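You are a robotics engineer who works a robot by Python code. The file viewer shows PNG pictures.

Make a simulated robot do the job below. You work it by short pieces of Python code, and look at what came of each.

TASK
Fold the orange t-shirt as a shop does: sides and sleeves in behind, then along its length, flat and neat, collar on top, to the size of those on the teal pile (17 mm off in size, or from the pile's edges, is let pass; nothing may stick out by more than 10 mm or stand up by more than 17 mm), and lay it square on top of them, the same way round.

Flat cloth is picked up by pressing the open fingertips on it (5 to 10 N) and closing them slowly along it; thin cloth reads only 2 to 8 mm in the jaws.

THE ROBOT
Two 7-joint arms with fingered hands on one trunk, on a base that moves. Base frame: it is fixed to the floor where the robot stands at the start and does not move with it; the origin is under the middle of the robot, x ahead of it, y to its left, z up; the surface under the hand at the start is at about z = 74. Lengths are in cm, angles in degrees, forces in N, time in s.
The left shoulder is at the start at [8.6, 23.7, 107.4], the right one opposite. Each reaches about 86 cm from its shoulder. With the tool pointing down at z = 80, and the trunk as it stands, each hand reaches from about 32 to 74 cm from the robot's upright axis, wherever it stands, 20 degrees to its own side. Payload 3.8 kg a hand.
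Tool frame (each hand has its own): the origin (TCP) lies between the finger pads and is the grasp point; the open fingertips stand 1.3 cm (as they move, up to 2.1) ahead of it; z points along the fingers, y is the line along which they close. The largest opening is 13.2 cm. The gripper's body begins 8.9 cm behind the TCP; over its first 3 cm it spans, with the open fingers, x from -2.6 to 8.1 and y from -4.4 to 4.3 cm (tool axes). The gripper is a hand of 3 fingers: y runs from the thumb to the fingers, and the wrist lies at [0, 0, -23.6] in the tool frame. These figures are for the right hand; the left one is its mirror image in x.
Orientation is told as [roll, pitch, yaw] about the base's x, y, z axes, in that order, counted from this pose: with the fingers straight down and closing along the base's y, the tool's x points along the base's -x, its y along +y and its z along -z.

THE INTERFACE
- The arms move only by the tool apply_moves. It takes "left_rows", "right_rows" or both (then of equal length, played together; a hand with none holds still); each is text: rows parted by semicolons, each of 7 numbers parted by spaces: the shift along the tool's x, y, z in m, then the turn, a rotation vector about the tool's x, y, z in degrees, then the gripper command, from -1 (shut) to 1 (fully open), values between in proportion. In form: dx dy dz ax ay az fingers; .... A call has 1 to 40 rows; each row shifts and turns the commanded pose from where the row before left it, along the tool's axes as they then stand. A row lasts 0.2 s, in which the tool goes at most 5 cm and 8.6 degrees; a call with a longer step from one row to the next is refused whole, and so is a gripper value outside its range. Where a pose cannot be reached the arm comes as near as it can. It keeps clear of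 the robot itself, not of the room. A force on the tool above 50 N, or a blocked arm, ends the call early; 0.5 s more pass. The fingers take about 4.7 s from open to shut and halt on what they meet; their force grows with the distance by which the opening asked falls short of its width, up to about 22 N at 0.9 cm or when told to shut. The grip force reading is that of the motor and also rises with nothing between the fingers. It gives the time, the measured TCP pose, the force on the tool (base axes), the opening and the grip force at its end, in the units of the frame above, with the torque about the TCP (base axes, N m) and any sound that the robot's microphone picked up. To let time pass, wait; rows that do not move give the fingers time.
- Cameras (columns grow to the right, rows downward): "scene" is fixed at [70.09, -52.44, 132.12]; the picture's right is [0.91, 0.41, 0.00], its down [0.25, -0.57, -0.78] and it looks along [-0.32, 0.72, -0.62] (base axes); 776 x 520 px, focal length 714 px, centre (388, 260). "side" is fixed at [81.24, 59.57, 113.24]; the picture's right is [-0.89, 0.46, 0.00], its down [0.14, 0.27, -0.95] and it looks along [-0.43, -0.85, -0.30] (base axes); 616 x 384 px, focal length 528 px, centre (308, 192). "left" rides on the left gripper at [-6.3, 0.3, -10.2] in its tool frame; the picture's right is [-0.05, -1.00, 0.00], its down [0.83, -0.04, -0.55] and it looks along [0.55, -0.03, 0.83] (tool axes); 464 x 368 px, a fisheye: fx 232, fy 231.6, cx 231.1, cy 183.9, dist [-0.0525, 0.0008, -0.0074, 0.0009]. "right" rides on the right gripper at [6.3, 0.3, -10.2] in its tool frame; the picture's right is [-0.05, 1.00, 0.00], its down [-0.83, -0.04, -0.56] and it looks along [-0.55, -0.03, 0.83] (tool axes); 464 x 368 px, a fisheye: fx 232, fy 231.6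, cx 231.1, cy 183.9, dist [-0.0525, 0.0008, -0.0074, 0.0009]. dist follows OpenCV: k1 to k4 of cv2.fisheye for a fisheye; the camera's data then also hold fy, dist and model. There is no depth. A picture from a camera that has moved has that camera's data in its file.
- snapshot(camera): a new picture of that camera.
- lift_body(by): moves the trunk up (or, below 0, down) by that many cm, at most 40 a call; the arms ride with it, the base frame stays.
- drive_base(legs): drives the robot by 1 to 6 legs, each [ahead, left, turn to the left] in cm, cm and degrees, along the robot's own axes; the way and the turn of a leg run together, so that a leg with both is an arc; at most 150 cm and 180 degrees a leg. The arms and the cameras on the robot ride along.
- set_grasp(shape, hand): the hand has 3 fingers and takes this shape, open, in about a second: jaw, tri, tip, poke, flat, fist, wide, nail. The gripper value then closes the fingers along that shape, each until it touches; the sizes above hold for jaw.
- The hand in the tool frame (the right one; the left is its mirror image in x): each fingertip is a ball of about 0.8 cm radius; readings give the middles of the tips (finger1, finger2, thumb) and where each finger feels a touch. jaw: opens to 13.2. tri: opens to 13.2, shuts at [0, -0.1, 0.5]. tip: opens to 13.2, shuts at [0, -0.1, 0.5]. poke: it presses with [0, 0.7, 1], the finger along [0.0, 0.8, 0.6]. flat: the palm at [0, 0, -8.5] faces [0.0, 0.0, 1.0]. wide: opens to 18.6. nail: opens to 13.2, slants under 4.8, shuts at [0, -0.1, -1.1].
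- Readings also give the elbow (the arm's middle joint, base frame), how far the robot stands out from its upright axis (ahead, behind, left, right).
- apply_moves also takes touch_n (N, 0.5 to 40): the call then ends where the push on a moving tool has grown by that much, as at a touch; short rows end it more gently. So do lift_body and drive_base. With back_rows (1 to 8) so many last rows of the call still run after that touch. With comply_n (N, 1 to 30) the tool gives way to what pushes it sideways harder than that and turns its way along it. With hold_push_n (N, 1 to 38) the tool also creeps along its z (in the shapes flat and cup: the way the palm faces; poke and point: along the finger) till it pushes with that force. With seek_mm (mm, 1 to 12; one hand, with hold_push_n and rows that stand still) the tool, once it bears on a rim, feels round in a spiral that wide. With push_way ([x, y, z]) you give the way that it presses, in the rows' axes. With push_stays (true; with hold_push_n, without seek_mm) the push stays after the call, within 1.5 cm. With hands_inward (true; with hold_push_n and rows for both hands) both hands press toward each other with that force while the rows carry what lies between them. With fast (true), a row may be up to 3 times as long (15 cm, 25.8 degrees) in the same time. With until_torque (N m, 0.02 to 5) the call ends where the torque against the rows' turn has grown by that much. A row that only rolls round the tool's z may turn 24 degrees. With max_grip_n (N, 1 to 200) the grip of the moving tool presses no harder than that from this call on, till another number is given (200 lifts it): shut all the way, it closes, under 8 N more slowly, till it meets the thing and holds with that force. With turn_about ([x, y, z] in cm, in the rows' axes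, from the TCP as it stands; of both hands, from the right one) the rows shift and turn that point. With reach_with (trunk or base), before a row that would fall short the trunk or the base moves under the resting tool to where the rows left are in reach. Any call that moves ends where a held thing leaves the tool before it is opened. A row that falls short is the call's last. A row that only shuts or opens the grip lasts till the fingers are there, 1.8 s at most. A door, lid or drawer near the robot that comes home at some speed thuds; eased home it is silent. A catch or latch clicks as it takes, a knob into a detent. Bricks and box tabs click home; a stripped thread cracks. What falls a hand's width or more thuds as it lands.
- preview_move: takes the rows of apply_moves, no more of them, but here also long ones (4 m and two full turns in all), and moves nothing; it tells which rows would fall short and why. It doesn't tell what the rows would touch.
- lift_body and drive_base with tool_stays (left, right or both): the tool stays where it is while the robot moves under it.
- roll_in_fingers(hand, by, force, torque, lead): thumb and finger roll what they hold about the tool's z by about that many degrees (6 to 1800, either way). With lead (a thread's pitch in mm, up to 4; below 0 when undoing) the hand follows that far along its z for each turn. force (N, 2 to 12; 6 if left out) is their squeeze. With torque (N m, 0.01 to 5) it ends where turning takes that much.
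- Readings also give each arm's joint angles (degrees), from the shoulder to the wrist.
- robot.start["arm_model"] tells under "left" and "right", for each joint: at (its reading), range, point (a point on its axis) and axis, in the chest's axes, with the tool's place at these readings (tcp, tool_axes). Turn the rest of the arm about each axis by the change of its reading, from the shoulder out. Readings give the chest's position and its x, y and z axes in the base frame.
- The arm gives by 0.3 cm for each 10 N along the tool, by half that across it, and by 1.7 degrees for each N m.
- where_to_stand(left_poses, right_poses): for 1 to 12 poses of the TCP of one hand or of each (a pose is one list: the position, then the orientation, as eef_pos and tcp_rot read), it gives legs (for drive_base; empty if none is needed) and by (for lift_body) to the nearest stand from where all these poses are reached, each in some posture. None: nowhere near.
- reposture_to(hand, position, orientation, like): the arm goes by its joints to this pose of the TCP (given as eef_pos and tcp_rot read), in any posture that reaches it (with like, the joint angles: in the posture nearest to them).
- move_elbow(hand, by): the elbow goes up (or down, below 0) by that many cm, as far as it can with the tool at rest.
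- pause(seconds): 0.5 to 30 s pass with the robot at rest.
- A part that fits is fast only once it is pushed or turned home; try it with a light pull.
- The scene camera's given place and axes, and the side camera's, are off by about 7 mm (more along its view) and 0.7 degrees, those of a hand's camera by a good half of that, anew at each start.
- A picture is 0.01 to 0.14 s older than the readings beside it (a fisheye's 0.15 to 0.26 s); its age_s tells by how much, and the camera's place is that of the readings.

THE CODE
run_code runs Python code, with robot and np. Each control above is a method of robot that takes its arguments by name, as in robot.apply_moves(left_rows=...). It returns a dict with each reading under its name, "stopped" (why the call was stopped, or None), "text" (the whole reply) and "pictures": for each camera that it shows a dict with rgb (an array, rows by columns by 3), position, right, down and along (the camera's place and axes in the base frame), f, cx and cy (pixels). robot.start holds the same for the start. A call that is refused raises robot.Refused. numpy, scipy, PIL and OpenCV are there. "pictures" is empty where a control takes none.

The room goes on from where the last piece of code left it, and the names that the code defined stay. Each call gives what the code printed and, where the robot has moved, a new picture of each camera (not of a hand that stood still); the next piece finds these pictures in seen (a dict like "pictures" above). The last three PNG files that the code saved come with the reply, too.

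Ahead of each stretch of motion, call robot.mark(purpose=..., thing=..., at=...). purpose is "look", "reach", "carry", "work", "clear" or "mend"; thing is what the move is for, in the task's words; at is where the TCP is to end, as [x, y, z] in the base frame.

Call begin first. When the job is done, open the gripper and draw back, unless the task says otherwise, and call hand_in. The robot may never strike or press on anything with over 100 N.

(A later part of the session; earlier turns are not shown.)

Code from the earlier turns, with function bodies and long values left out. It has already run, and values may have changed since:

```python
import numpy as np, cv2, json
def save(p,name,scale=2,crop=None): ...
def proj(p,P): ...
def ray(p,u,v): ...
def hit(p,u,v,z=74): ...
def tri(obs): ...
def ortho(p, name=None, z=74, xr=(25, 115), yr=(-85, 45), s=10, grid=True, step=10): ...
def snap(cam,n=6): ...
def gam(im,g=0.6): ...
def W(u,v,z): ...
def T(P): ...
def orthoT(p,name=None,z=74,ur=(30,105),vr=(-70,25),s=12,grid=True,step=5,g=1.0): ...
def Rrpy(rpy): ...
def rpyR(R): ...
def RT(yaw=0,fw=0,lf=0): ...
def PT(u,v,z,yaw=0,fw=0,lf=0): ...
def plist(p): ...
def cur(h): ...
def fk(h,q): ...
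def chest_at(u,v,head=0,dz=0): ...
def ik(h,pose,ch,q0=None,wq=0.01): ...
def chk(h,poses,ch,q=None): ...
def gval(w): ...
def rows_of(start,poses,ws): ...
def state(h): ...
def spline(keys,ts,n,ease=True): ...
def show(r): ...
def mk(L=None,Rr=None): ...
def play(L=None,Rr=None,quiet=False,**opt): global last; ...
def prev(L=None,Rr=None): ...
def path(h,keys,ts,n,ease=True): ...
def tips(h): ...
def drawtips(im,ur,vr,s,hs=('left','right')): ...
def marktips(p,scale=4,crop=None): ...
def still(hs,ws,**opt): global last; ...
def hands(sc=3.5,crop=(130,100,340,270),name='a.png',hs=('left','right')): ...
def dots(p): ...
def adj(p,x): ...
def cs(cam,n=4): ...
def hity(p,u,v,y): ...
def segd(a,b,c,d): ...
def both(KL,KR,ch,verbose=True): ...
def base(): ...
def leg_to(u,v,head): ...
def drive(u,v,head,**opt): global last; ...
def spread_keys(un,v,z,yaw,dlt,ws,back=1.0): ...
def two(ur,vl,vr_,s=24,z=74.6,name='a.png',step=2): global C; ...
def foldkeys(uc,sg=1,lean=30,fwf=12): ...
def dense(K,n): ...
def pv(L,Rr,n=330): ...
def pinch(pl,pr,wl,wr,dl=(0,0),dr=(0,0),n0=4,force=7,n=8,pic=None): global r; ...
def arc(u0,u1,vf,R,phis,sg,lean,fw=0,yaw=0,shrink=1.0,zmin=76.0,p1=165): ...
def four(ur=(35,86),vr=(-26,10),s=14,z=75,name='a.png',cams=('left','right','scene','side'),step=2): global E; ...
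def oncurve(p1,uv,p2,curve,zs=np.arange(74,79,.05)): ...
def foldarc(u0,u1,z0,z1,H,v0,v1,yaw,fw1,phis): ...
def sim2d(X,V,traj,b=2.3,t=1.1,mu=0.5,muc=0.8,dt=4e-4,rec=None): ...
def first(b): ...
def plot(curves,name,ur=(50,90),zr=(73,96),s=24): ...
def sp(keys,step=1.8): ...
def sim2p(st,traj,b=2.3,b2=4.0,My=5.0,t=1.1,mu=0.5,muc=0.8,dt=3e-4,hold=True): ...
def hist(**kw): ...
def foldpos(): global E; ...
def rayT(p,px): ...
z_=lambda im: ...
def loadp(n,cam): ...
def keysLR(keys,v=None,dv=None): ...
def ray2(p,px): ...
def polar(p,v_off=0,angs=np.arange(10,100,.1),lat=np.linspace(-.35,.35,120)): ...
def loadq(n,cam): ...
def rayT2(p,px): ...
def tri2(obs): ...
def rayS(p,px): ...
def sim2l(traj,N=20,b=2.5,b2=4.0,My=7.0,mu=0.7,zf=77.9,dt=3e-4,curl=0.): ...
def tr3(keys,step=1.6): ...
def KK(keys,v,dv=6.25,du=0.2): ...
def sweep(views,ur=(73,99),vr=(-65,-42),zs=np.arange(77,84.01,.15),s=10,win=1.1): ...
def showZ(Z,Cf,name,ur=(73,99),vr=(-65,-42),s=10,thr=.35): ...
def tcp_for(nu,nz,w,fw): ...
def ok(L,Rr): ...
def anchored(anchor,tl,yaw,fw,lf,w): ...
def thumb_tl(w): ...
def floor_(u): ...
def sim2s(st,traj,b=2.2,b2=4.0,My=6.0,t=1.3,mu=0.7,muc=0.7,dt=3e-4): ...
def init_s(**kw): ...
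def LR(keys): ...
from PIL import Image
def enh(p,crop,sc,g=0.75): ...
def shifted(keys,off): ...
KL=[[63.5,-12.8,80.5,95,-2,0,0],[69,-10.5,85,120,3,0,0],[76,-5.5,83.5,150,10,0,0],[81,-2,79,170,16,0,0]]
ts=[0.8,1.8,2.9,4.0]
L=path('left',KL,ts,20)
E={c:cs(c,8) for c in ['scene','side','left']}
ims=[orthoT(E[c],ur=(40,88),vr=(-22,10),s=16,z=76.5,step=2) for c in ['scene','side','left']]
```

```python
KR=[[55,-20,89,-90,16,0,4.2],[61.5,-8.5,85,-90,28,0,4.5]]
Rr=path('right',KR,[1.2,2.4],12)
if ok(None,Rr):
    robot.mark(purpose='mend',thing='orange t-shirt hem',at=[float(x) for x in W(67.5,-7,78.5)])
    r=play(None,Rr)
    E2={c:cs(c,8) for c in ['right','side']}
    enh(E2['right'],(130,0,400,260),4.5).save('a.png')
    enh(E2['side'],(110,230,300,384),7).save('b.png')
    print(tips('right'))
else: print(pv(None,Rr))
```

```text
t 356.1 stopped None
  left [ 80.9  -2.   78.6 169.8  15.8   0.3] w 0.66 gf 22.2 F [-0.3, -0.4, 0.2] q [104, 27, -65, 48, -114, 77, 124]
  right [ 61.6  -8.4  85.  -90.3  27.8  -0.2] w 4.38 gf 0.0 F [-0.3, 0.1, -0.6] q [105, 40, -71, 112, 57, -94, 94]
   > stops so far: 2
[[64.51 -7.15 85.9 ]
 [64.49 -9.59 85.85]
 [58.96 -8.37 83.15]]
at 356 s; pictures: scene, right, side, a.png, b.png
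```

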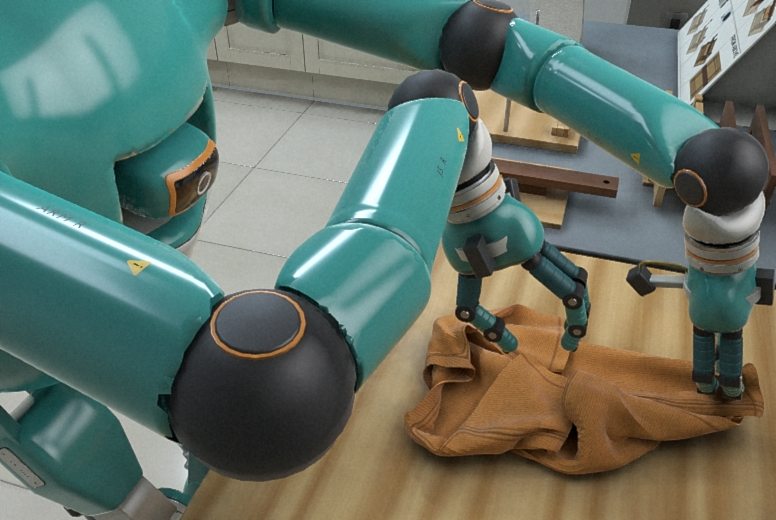

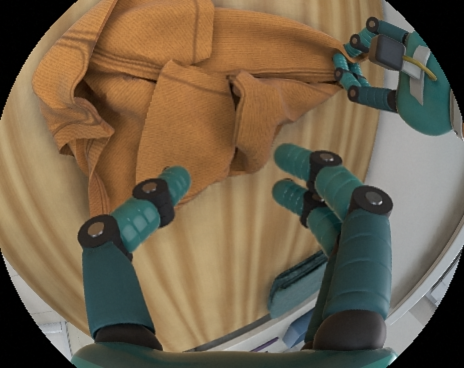

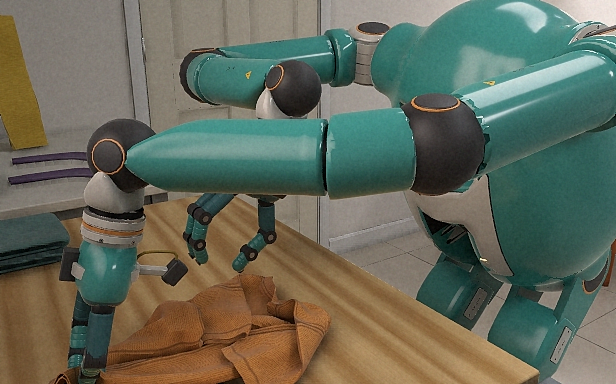

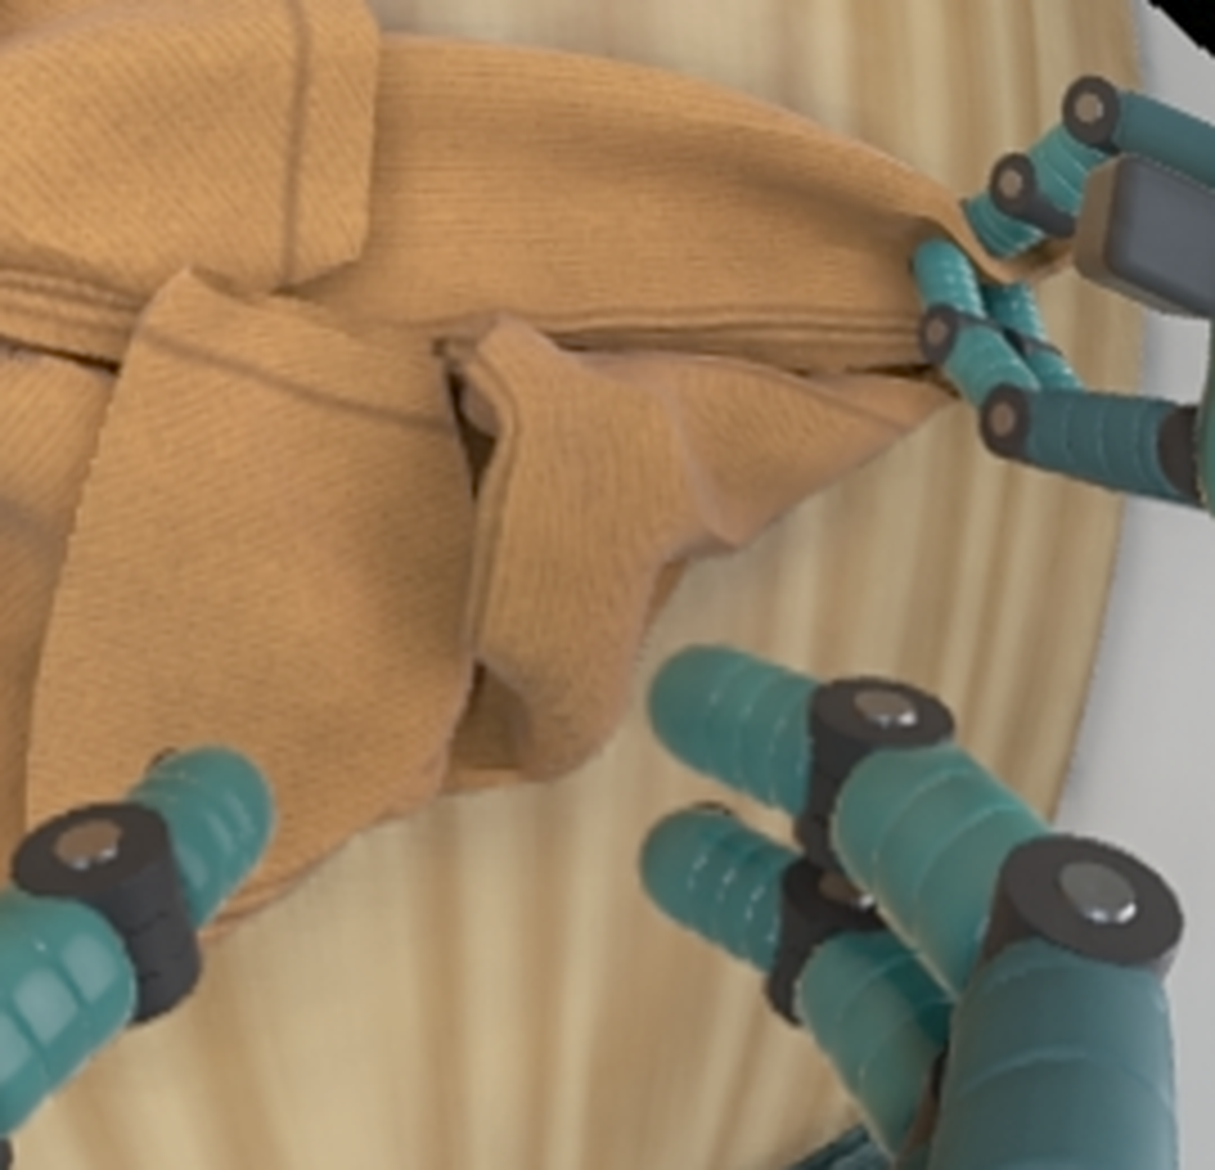

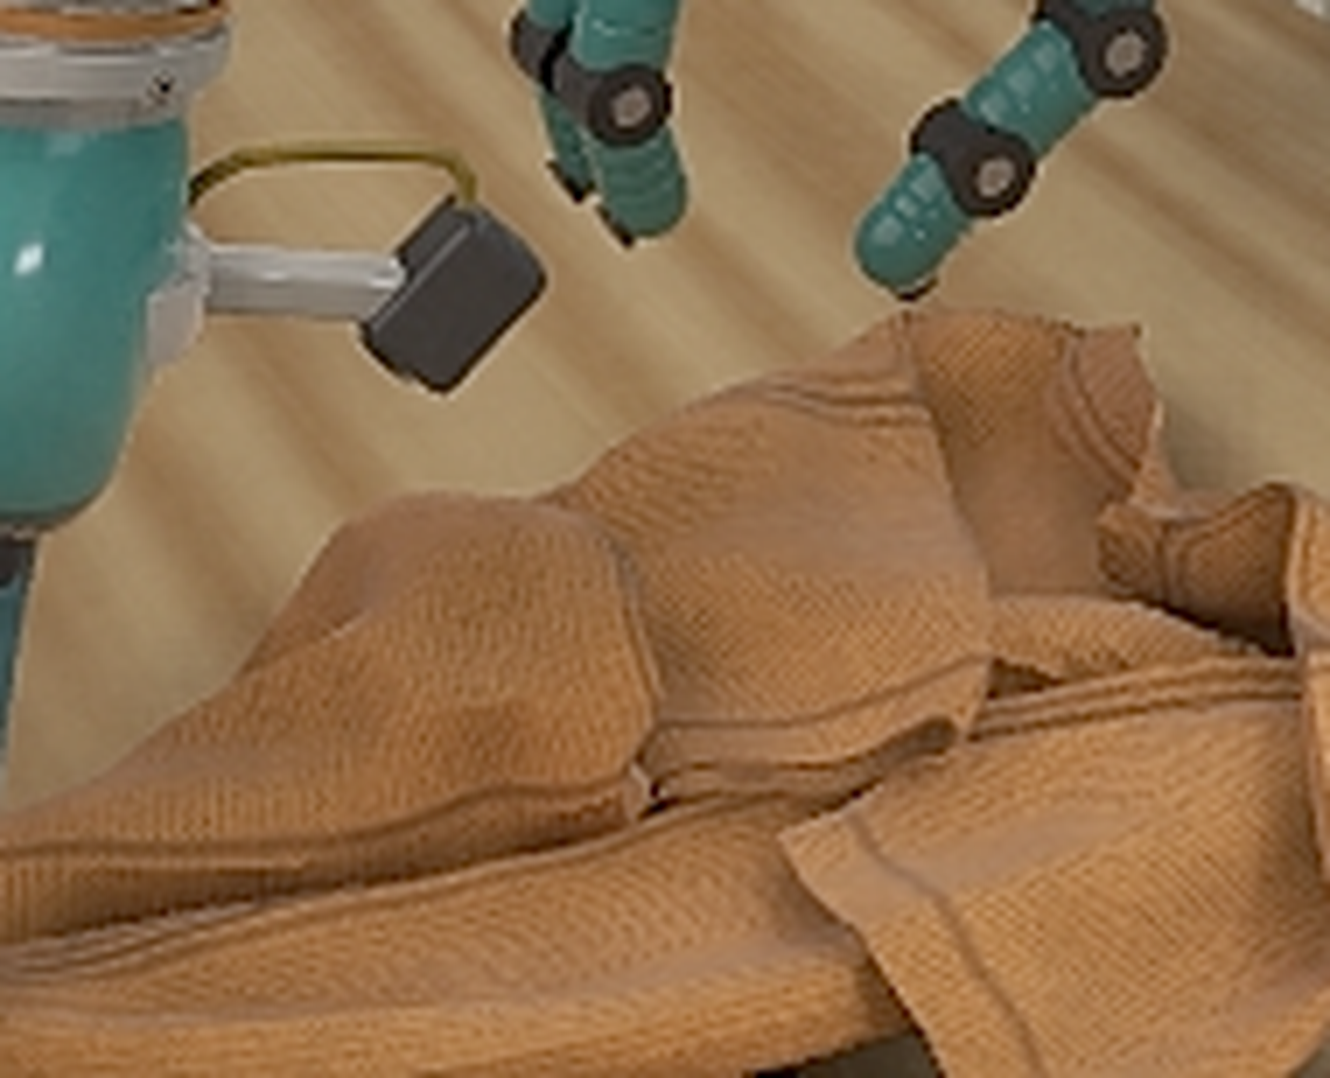

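```python
def curve3(pa,pts_a,pb,pts_b,n=200):
    pts_b=np.array(pts_b,float); t=np.linspace(0,len(pts_b)-1,n)
    B=np.c_[np.interp(t,np.arange(len(pts_b)),pts_b[:,0]),np.interp(t,np.arange(len(pts_b)),pts_b[:,1])]
    out=[]
    for a in pts_a:
        best=min((tri2([(pa,a),(pb,b)]) for b in B),key=lambda x:x[1][0])
        out.append(best)
    return out
cv_=lambda pts,o,s:[(o[0]+x/s,o[1]+y/s) for x,y in pts]
ra=cv_([(485,345),(510,410),(495,470),(480,520),(472,590),(470,640)],(130,0),4.5)
sc_=cv_([(345,182),(300,225),(270,300),(258,370),(275,450),(320,495),(345,540),(350,620),(345,690)],(520,340),6)
sd_=cv_([(635,790),(635,765),(660,715),(640,640),(620,570),(590,520)],(110,230),7)
print('right-side'); [print(x) for x in curve3(E2['right'],ra,E2['side'],sd_)]
print('scene-side'); [print(x) for x in curve3(E['scene'],sc_[:6],E2['side'],sd_)]
print('cuff top',tri2([(E2['right'],(171.6,59.6)),(E2['side'],(110+975/7,230+730/7))]))
print('cuff bottom',tri2([(E2['right'],(227.1,76.7)),(E2['side'],(110+655/7,230+795/7))]))
Z,Cf=sweep([E['scene'],E2['side'],E2['right']],ur=(56,80),vr=(-18,4),zs=np.arange(74,82,.15),s=10,win=1.4)
def showZ2(Z,Cf,name,ur,vr,s=10,thr=.3,z0=74,zr=7):
    im=cv2.applyColorMap(np.uint8(np.clip((Z-z0)/zr,0,1)*255),cv2.COLORMAP_JET)[...,::-1].copy(); im[Cf<thr]=40
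    im=cv2.resize(im,None,fx=4,fy=4,interpolation=cv2.INTER_NEAREST)
    for u in range(ur[0]+2,ur[1],2):
        for v in range(vr[0]+2,vr[1],2):
            i,j=int((ur[1]-u)*s),int((vr[1]-v)*s)
            if Cf[i,j]>thr: cv2.putText(im,'%.1f'%Z[i,j],(j*4-16,i*4+4),0,.45,(0,0,0),1,cv2.LINE_AA)
        cv2.putText(im,str(u),(0,int((ur[1]-u)*s*4)),0,.45,(255,255,255),1)
    for v in range(vr[0]+2,vr[1],2): cv2.putText(im,str(v),(int((vr[1]-v)*s*4)-12,12),0,.45,(255,255,255),1)
    Image.fromarray(im).save(name)
showZ2(Z,Cf,'a.png',(56,80),(-18,4))
```

```text
right-side
(array([67.2, -4.6, 76. ]), [0.0, 0.0])
(array([66.6, -5.6, 78. ]), [0.0, 0.0])
(array([66.3, -6.7, 77.9]), [0.0, 0.0])
(array([66. , -7.7, 77.8]), [0.0, 0.0])
(array([65.7, -9. , 77.8]), [0.0, 0.0])
(array([ 65.6, -10. ,  77.9]), [0.0, 0.0])
scene-side
(array([67. , -4.1, 77.4]), [0.0, 0.0])
(array([66.4, -5.7, 77.8]), [0.08, 0.08])
(array([66.1, -6.7, 76.9]), [0.0, 0.0])
(array([66.1, -6.8, 75.3]), [0.0, 0.0])
(array([66.5, -7.3, 74. ]), [0.22, 0.22])
(array([66.9, -7.7, 73.8]), [0.73, 0.73])
cuff top (array([61.5, -2.4, 76.2]), [0.07, 0.07])
cuff bottom (array([66.7, -4.7, 75.4]), [0.2, 0.2])
at 356 s; pictures: a.png
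```

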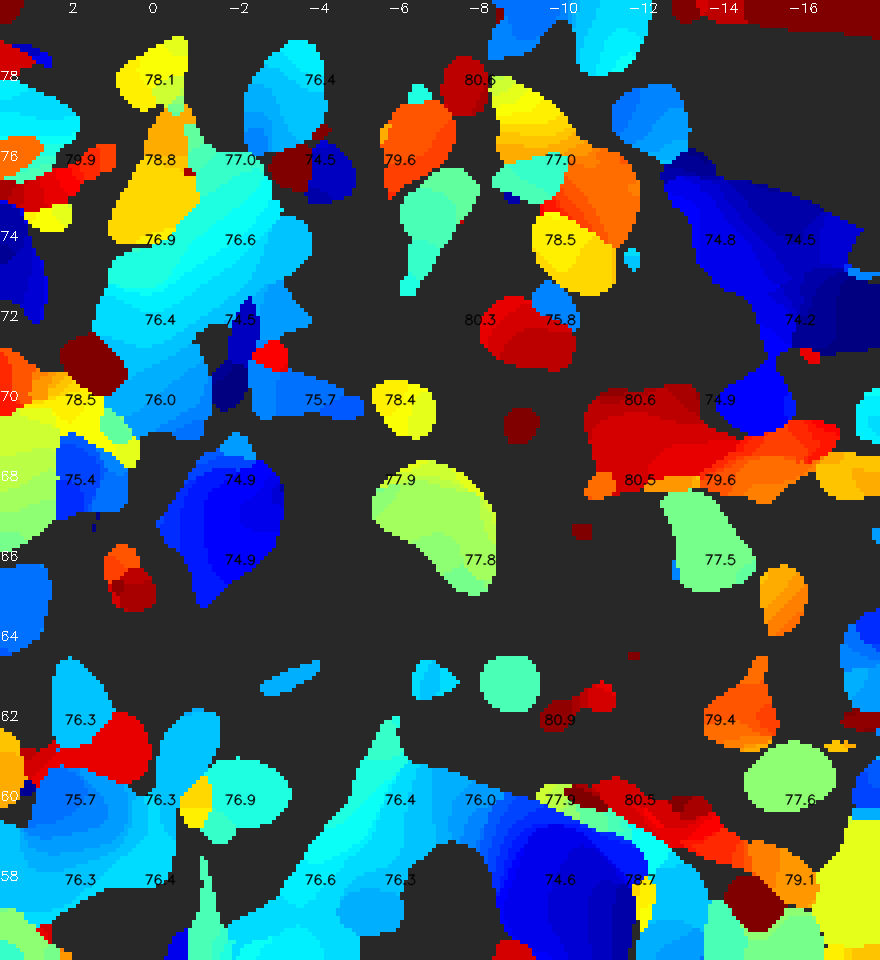

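```python
w0=3.4
k1=anchored([63.8,-6.7,77.6],thumb_tl(w0),-90,35,0,w0)
k2=anchored([65.6,-6.7,76.8],thumb_tl(w0),-90,35,0,w0)
k3=anchored([68.2,-6.7,76.7],thumb_tl(w0),-90,35,0,w0)
print(k1,k2,k3)
Rr=path('right',[k1,k2,k3],[1.0,1.6,2.4],12)
if ok(None,Rr):
    r=play(None,Rr)
    E2={c:cs(c,6) for c in ['right','side']}
    enh(E2['right'],(130,60,360,280),4.5).save('a.png')
    enh(E2['side'],(110,230,300,384),7).save('b.png')
    print(tips('right'))
else: print(pv(None,Rr))
```

```text
[ 65.67  -6.7   79.37 -90.    35.     0.     3.4 ] [ 67.47  -6.7   78.57 -90.    35.     0.     3.4 ] [ 70.07  -6.7   78.47 -90.    35.     0.     3.4 ]
t 358.7 stopped None
  left [ 80.8  -2.   78.6 169.8  15.8   0.2] w 0.66 gf 21.8 F [-0.3, -0.1, 0.2] q [104, 27, -65, 48, -114, 77, 124]
  right [ 70.1  -6.8  78.5 -89.8  35.3   0.2] w 3.27 gf 0.1 F [-0.2, 0.2, -0.6] q [101, 34, -78, 95, 43, -80, 88]
   > stops so far: 2
[[72.41 -5.62 79.45]
 [72.44 -7.92 79.46]
 [68.15 -6.78 76.79]]
at 359 s; pictures: scene, right, side, a.png, b.png
```

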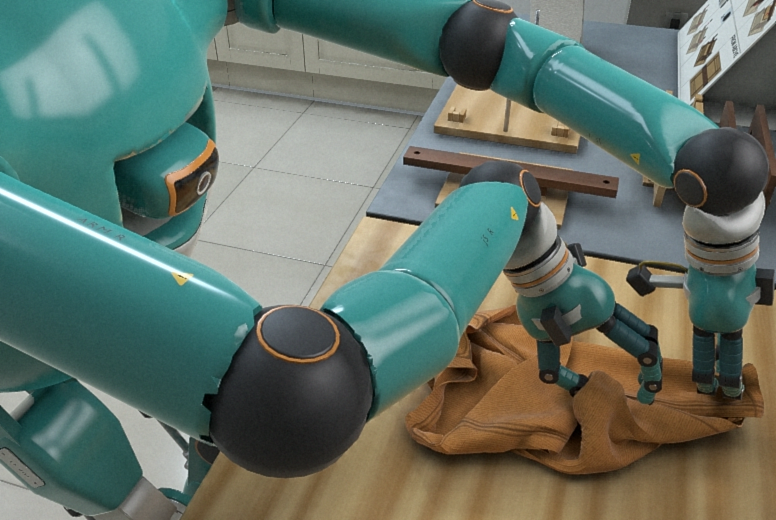

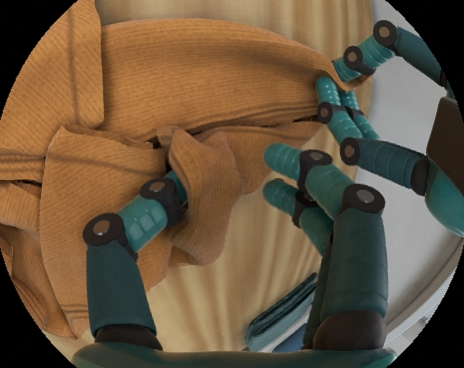

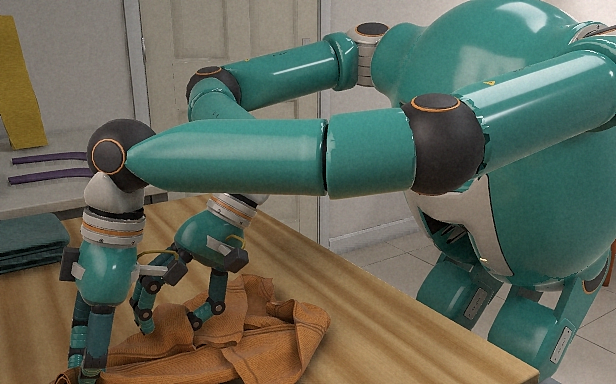

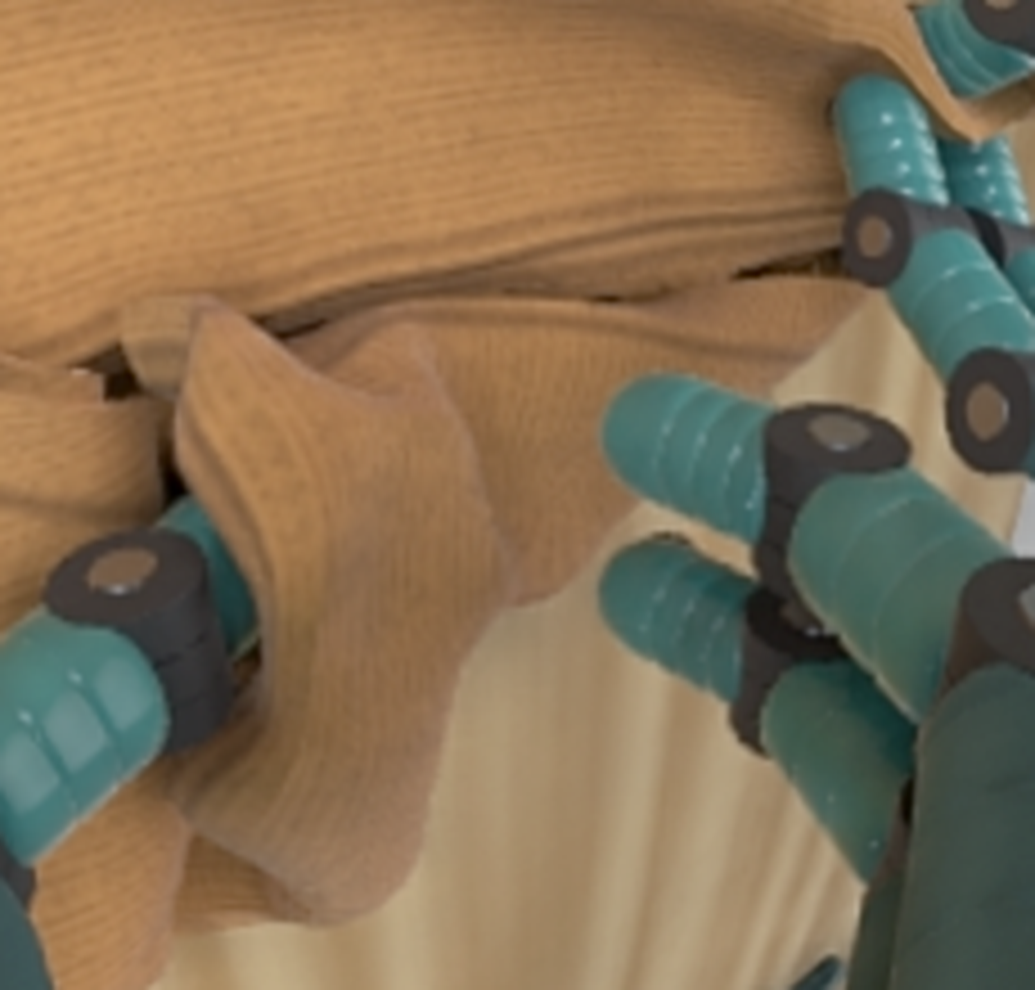

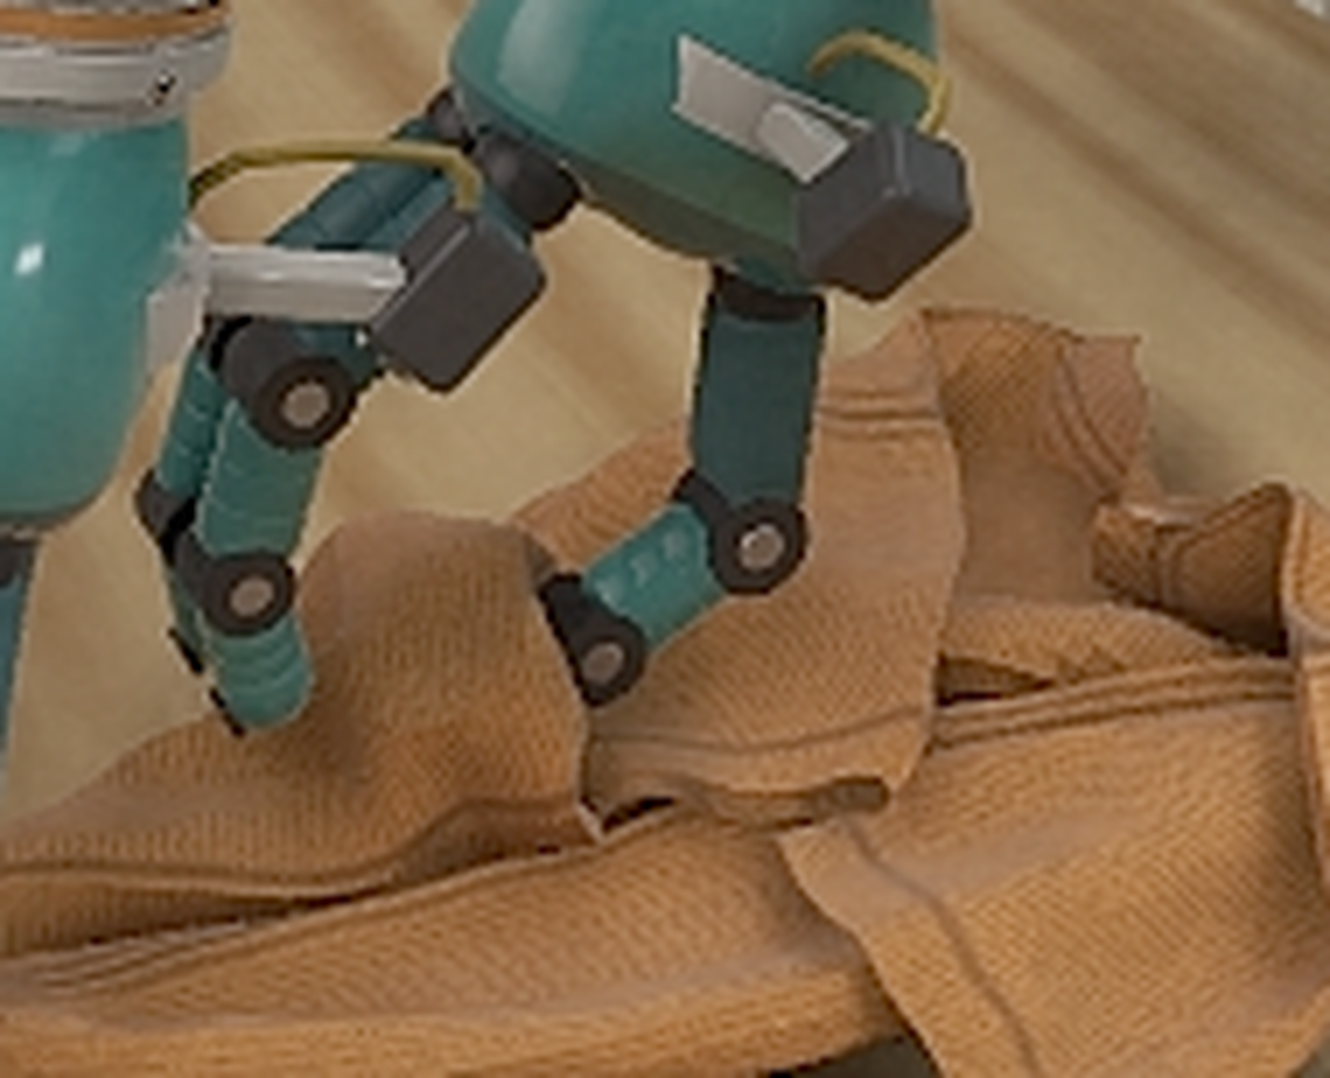

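```python
ws=[2.9,2.4,1.9,1.4,0.9,0.4,0,0]
K=np.array([anchored([68.2+0.6*min(1,(i+1)/4),-6.7,76.7+0.5*min(1,(i+1)/4)],thumb_tl(w),-90,35-5*min(1,(i+1)/6),0,w) for i,w in enumerate(ws)])
r=play(None,K)
E2={c:cs(c,6) for c in ['right','scene']}
enh(E2['right'],(130,60,360,280),4.5).save('a.png')
```

```text
t 360.6 stopped None
  left [ 80.8  -2.   78.6 169.8  15.8   0.2] w 0.66 gf 21.1 F [-0.3, -0.2, 0.0] q [104, 27, -65, 48, -114, 77, 124]
  right [ 69.6  -6.6  78.1 -90.   29.8  -0.3] w 0.51 gf 21.8 F [-0.1, 0.0, -0.5] q [102, 34, -76, 92, 50, -81, 85]
   > stops so far: 2
at 361 s; pictures: scene, right, side, a.png
```

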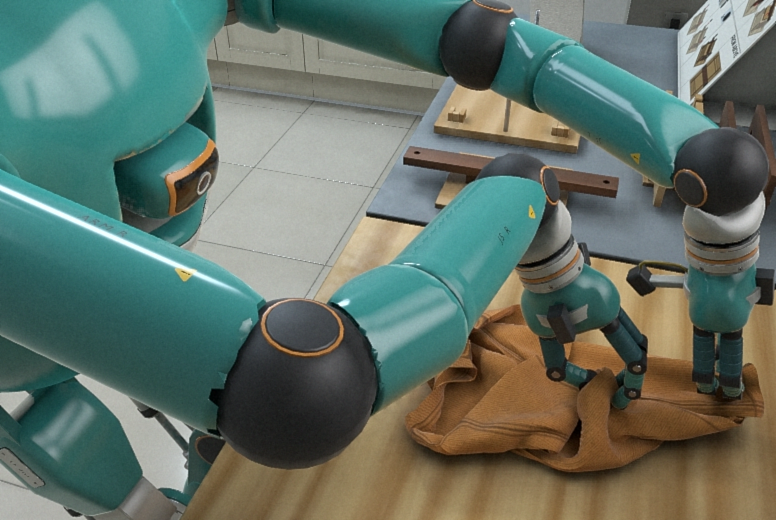

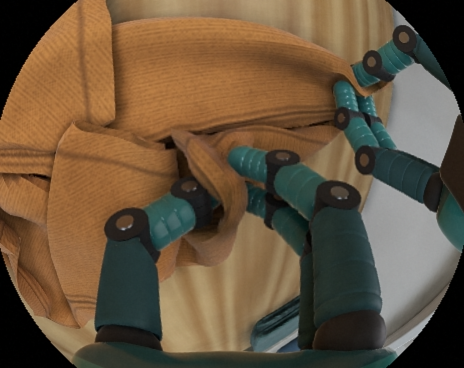

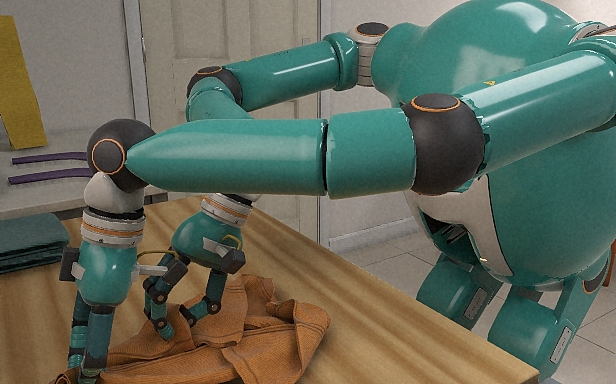

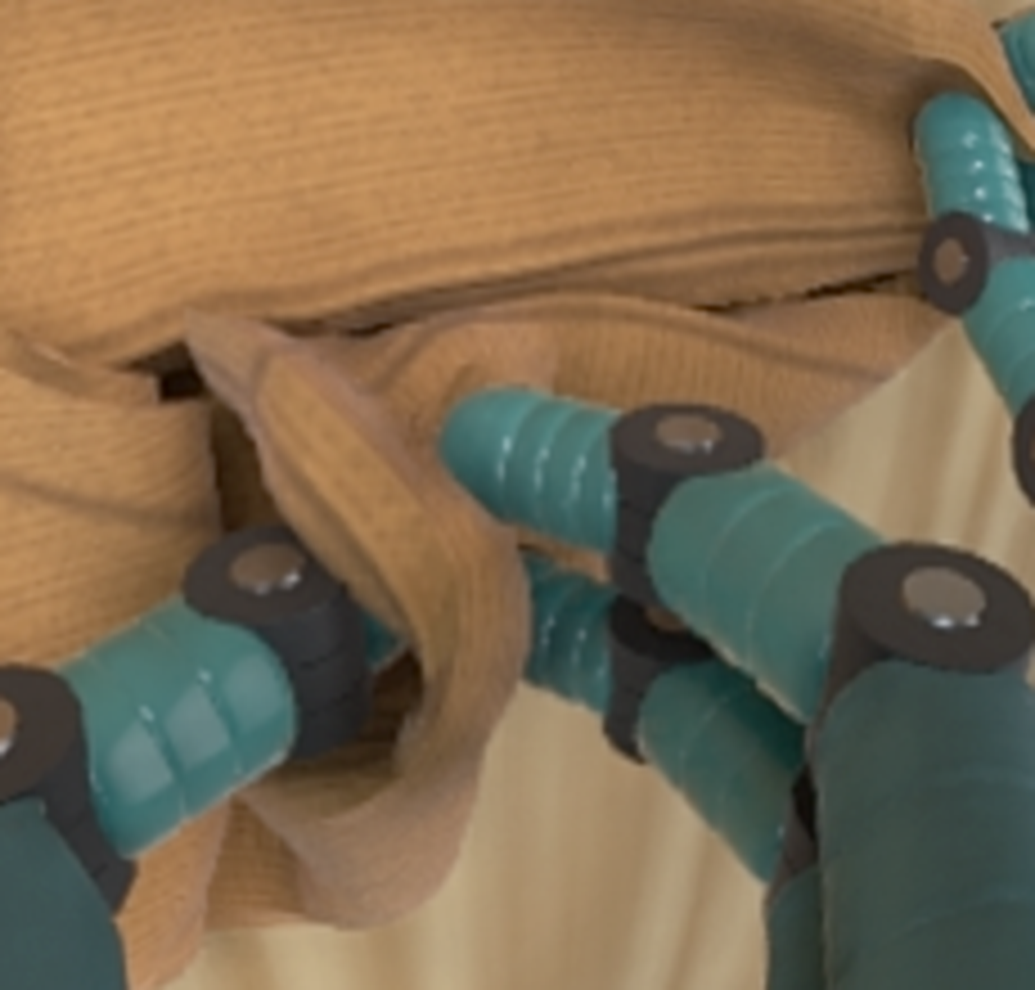

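```python
KR=[[69.8,-8.5,82.5,-97,27,3,0],[72.5,-14,85,-120,20,12,0],[77,-19,82.5,-148,16,26,0],[80.3,-21.2,78.5,-170,16,38,0]]
Rr=path('right',KR,[0.8,1.8,2.8,3.8],19)
if ok(None,Rr):
    robot.mark(purpose='mend',thing='orange t-shirt hem',at=[float(x) for x in W(80.3,-21.2,78.5)])
    r=play(None,Rr)
    E={c:cs(c,6) for c in ['scene','side','left','right']}
    enh(E['scene'],(300,240,776,520),3).save('a.png')
    enh(E['side'],(40,200,380,384),4).save('b.png')
else: print(pv(None,Rr))
```

```text
t 364.9 stopped None
  left [ 80.8  -2.1  78.6 169.9  15.8   0.2] w 0.63 gf 22.2 F [0.3, -3.2, -0.1] q [104, 27, -65, 48, -114, 77, 124]
  right [  80.3  -21.1   78.4 -170.    15.9   38.4] w 0.33 gf 21.9 F [-1.0, 3.1, -1.1] q [83, 46, -42, 58, 95, -63, 96]
   > stops so far: 2
at 365 s; pictures: scene, right, side, a.png, b.png
```

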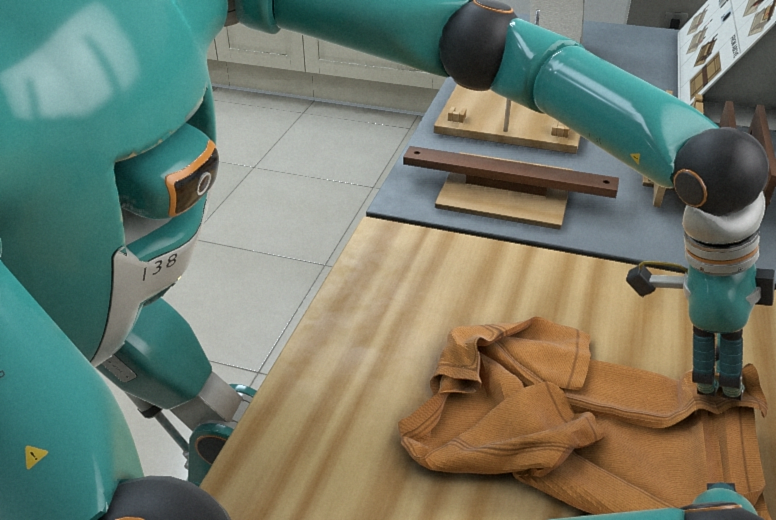

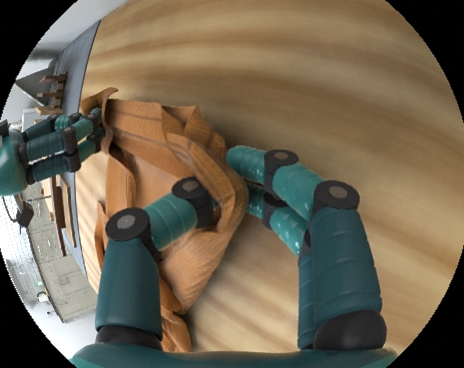

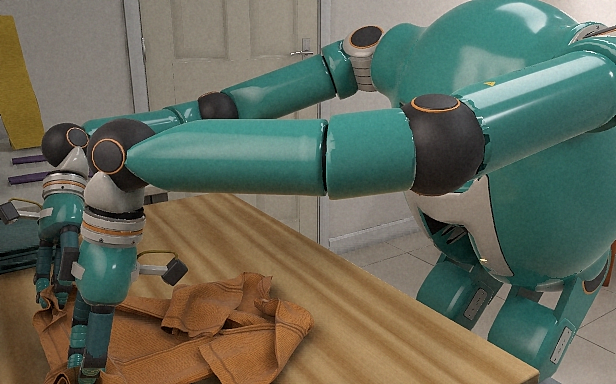

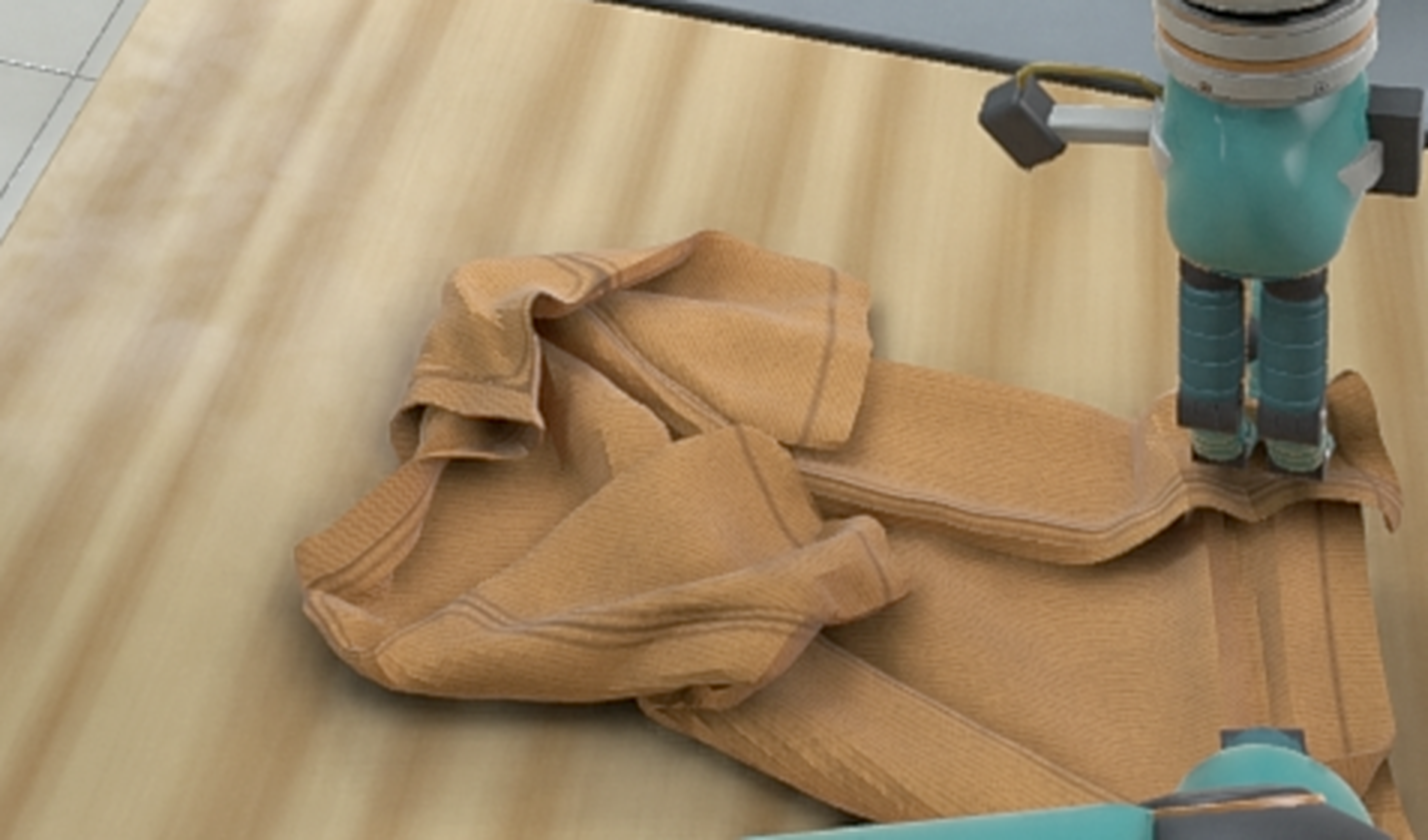

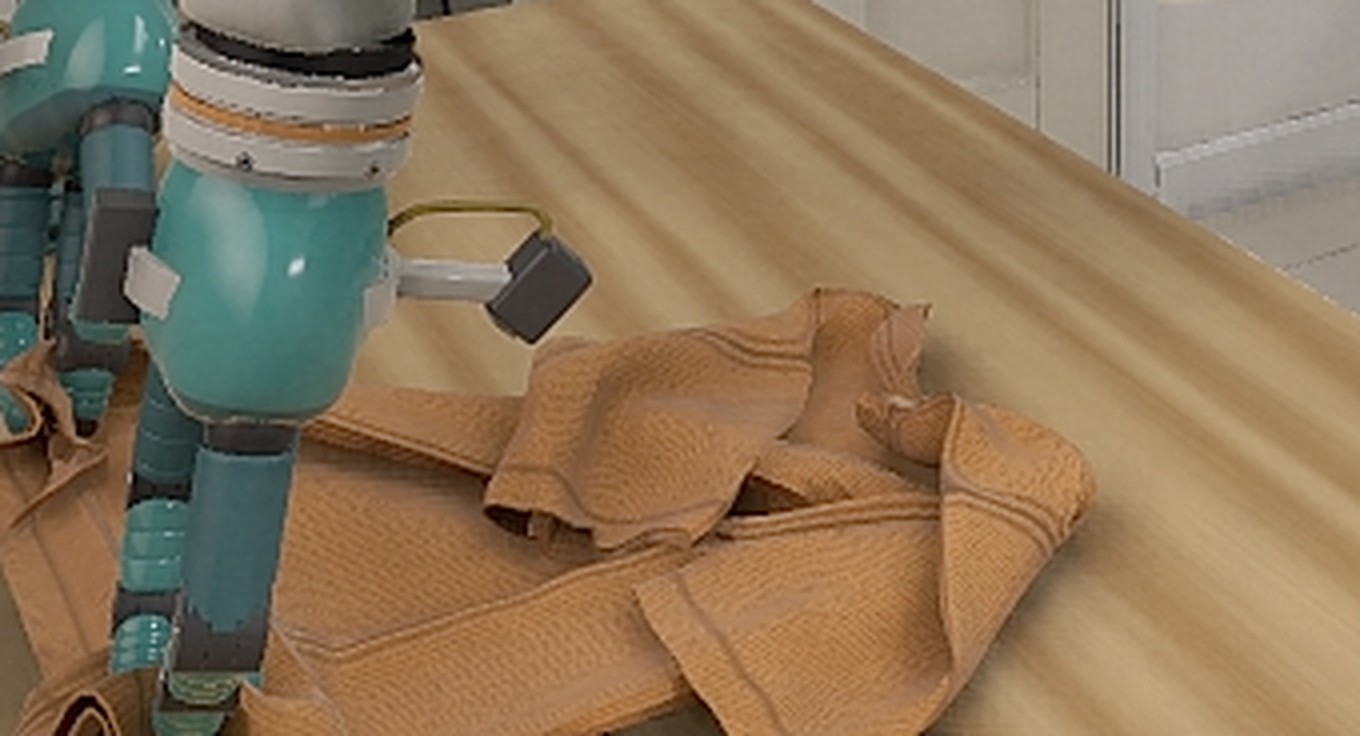

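```python
robot.mark(purpose='clear',thing='orange t-shirt hem',at=[float(x) for x in W(80,-28,80)])
Rr=path('right',[[80.3,-21.0,76.9,-170,14,30,0],[80.3,-21.6,77.2,-170,14,30,2.6]],[0.6,1.6],8)
r=play(None,Rr,quiet=True)
KR=[[80.2,-25,77.4,-170,14,28,3.0],[79,-28,80.5,-165,14,22,3.2],[70,-24,87,-145,15,5,3.4],[58,-12,87,-130,20,-12,3.4]]
Rr=path('right',KR,[0.7,1.4,2.5,3.8],19)
if ok(None,Rr):
    robot.mark(purpose='mend',thing='orange t-shirt sleeve',at=[float(x) for x in W(62,-8,78.5)])
    r=play(None,Rr)
    E={c:cs(c,6) for c in ['scene','side','left','right']}
    enh(E['scene'],(300,240,776,520),3).save('a.png')
    enh(E['side'],(40,200,380,384),4).save('b.png')
    enh(E['right'],(60,0,400,260),4).save('c.png')
else: print(pv(None,Rr))
```

```text
t 371.4 stopped None
  left [ 80.8  -2.   78.6 169.9  15.8   0.3] w 0.63 gf 21.6 F [-0.2, -0.4, 0.0] q [104, 27, -65, 48, -114, 77, 124]
  right [  58.   -11.9   87.  -130.3   19.9  -12.3] w 3.21 gf 0.2 F [-0.5, 0.0, -0.8] q [115, 40, -77, 112, 74, -101, 136]
   > stops so far: 2
at 371 s; pictures: scene, right, side, a.png, b.png, c.png
```

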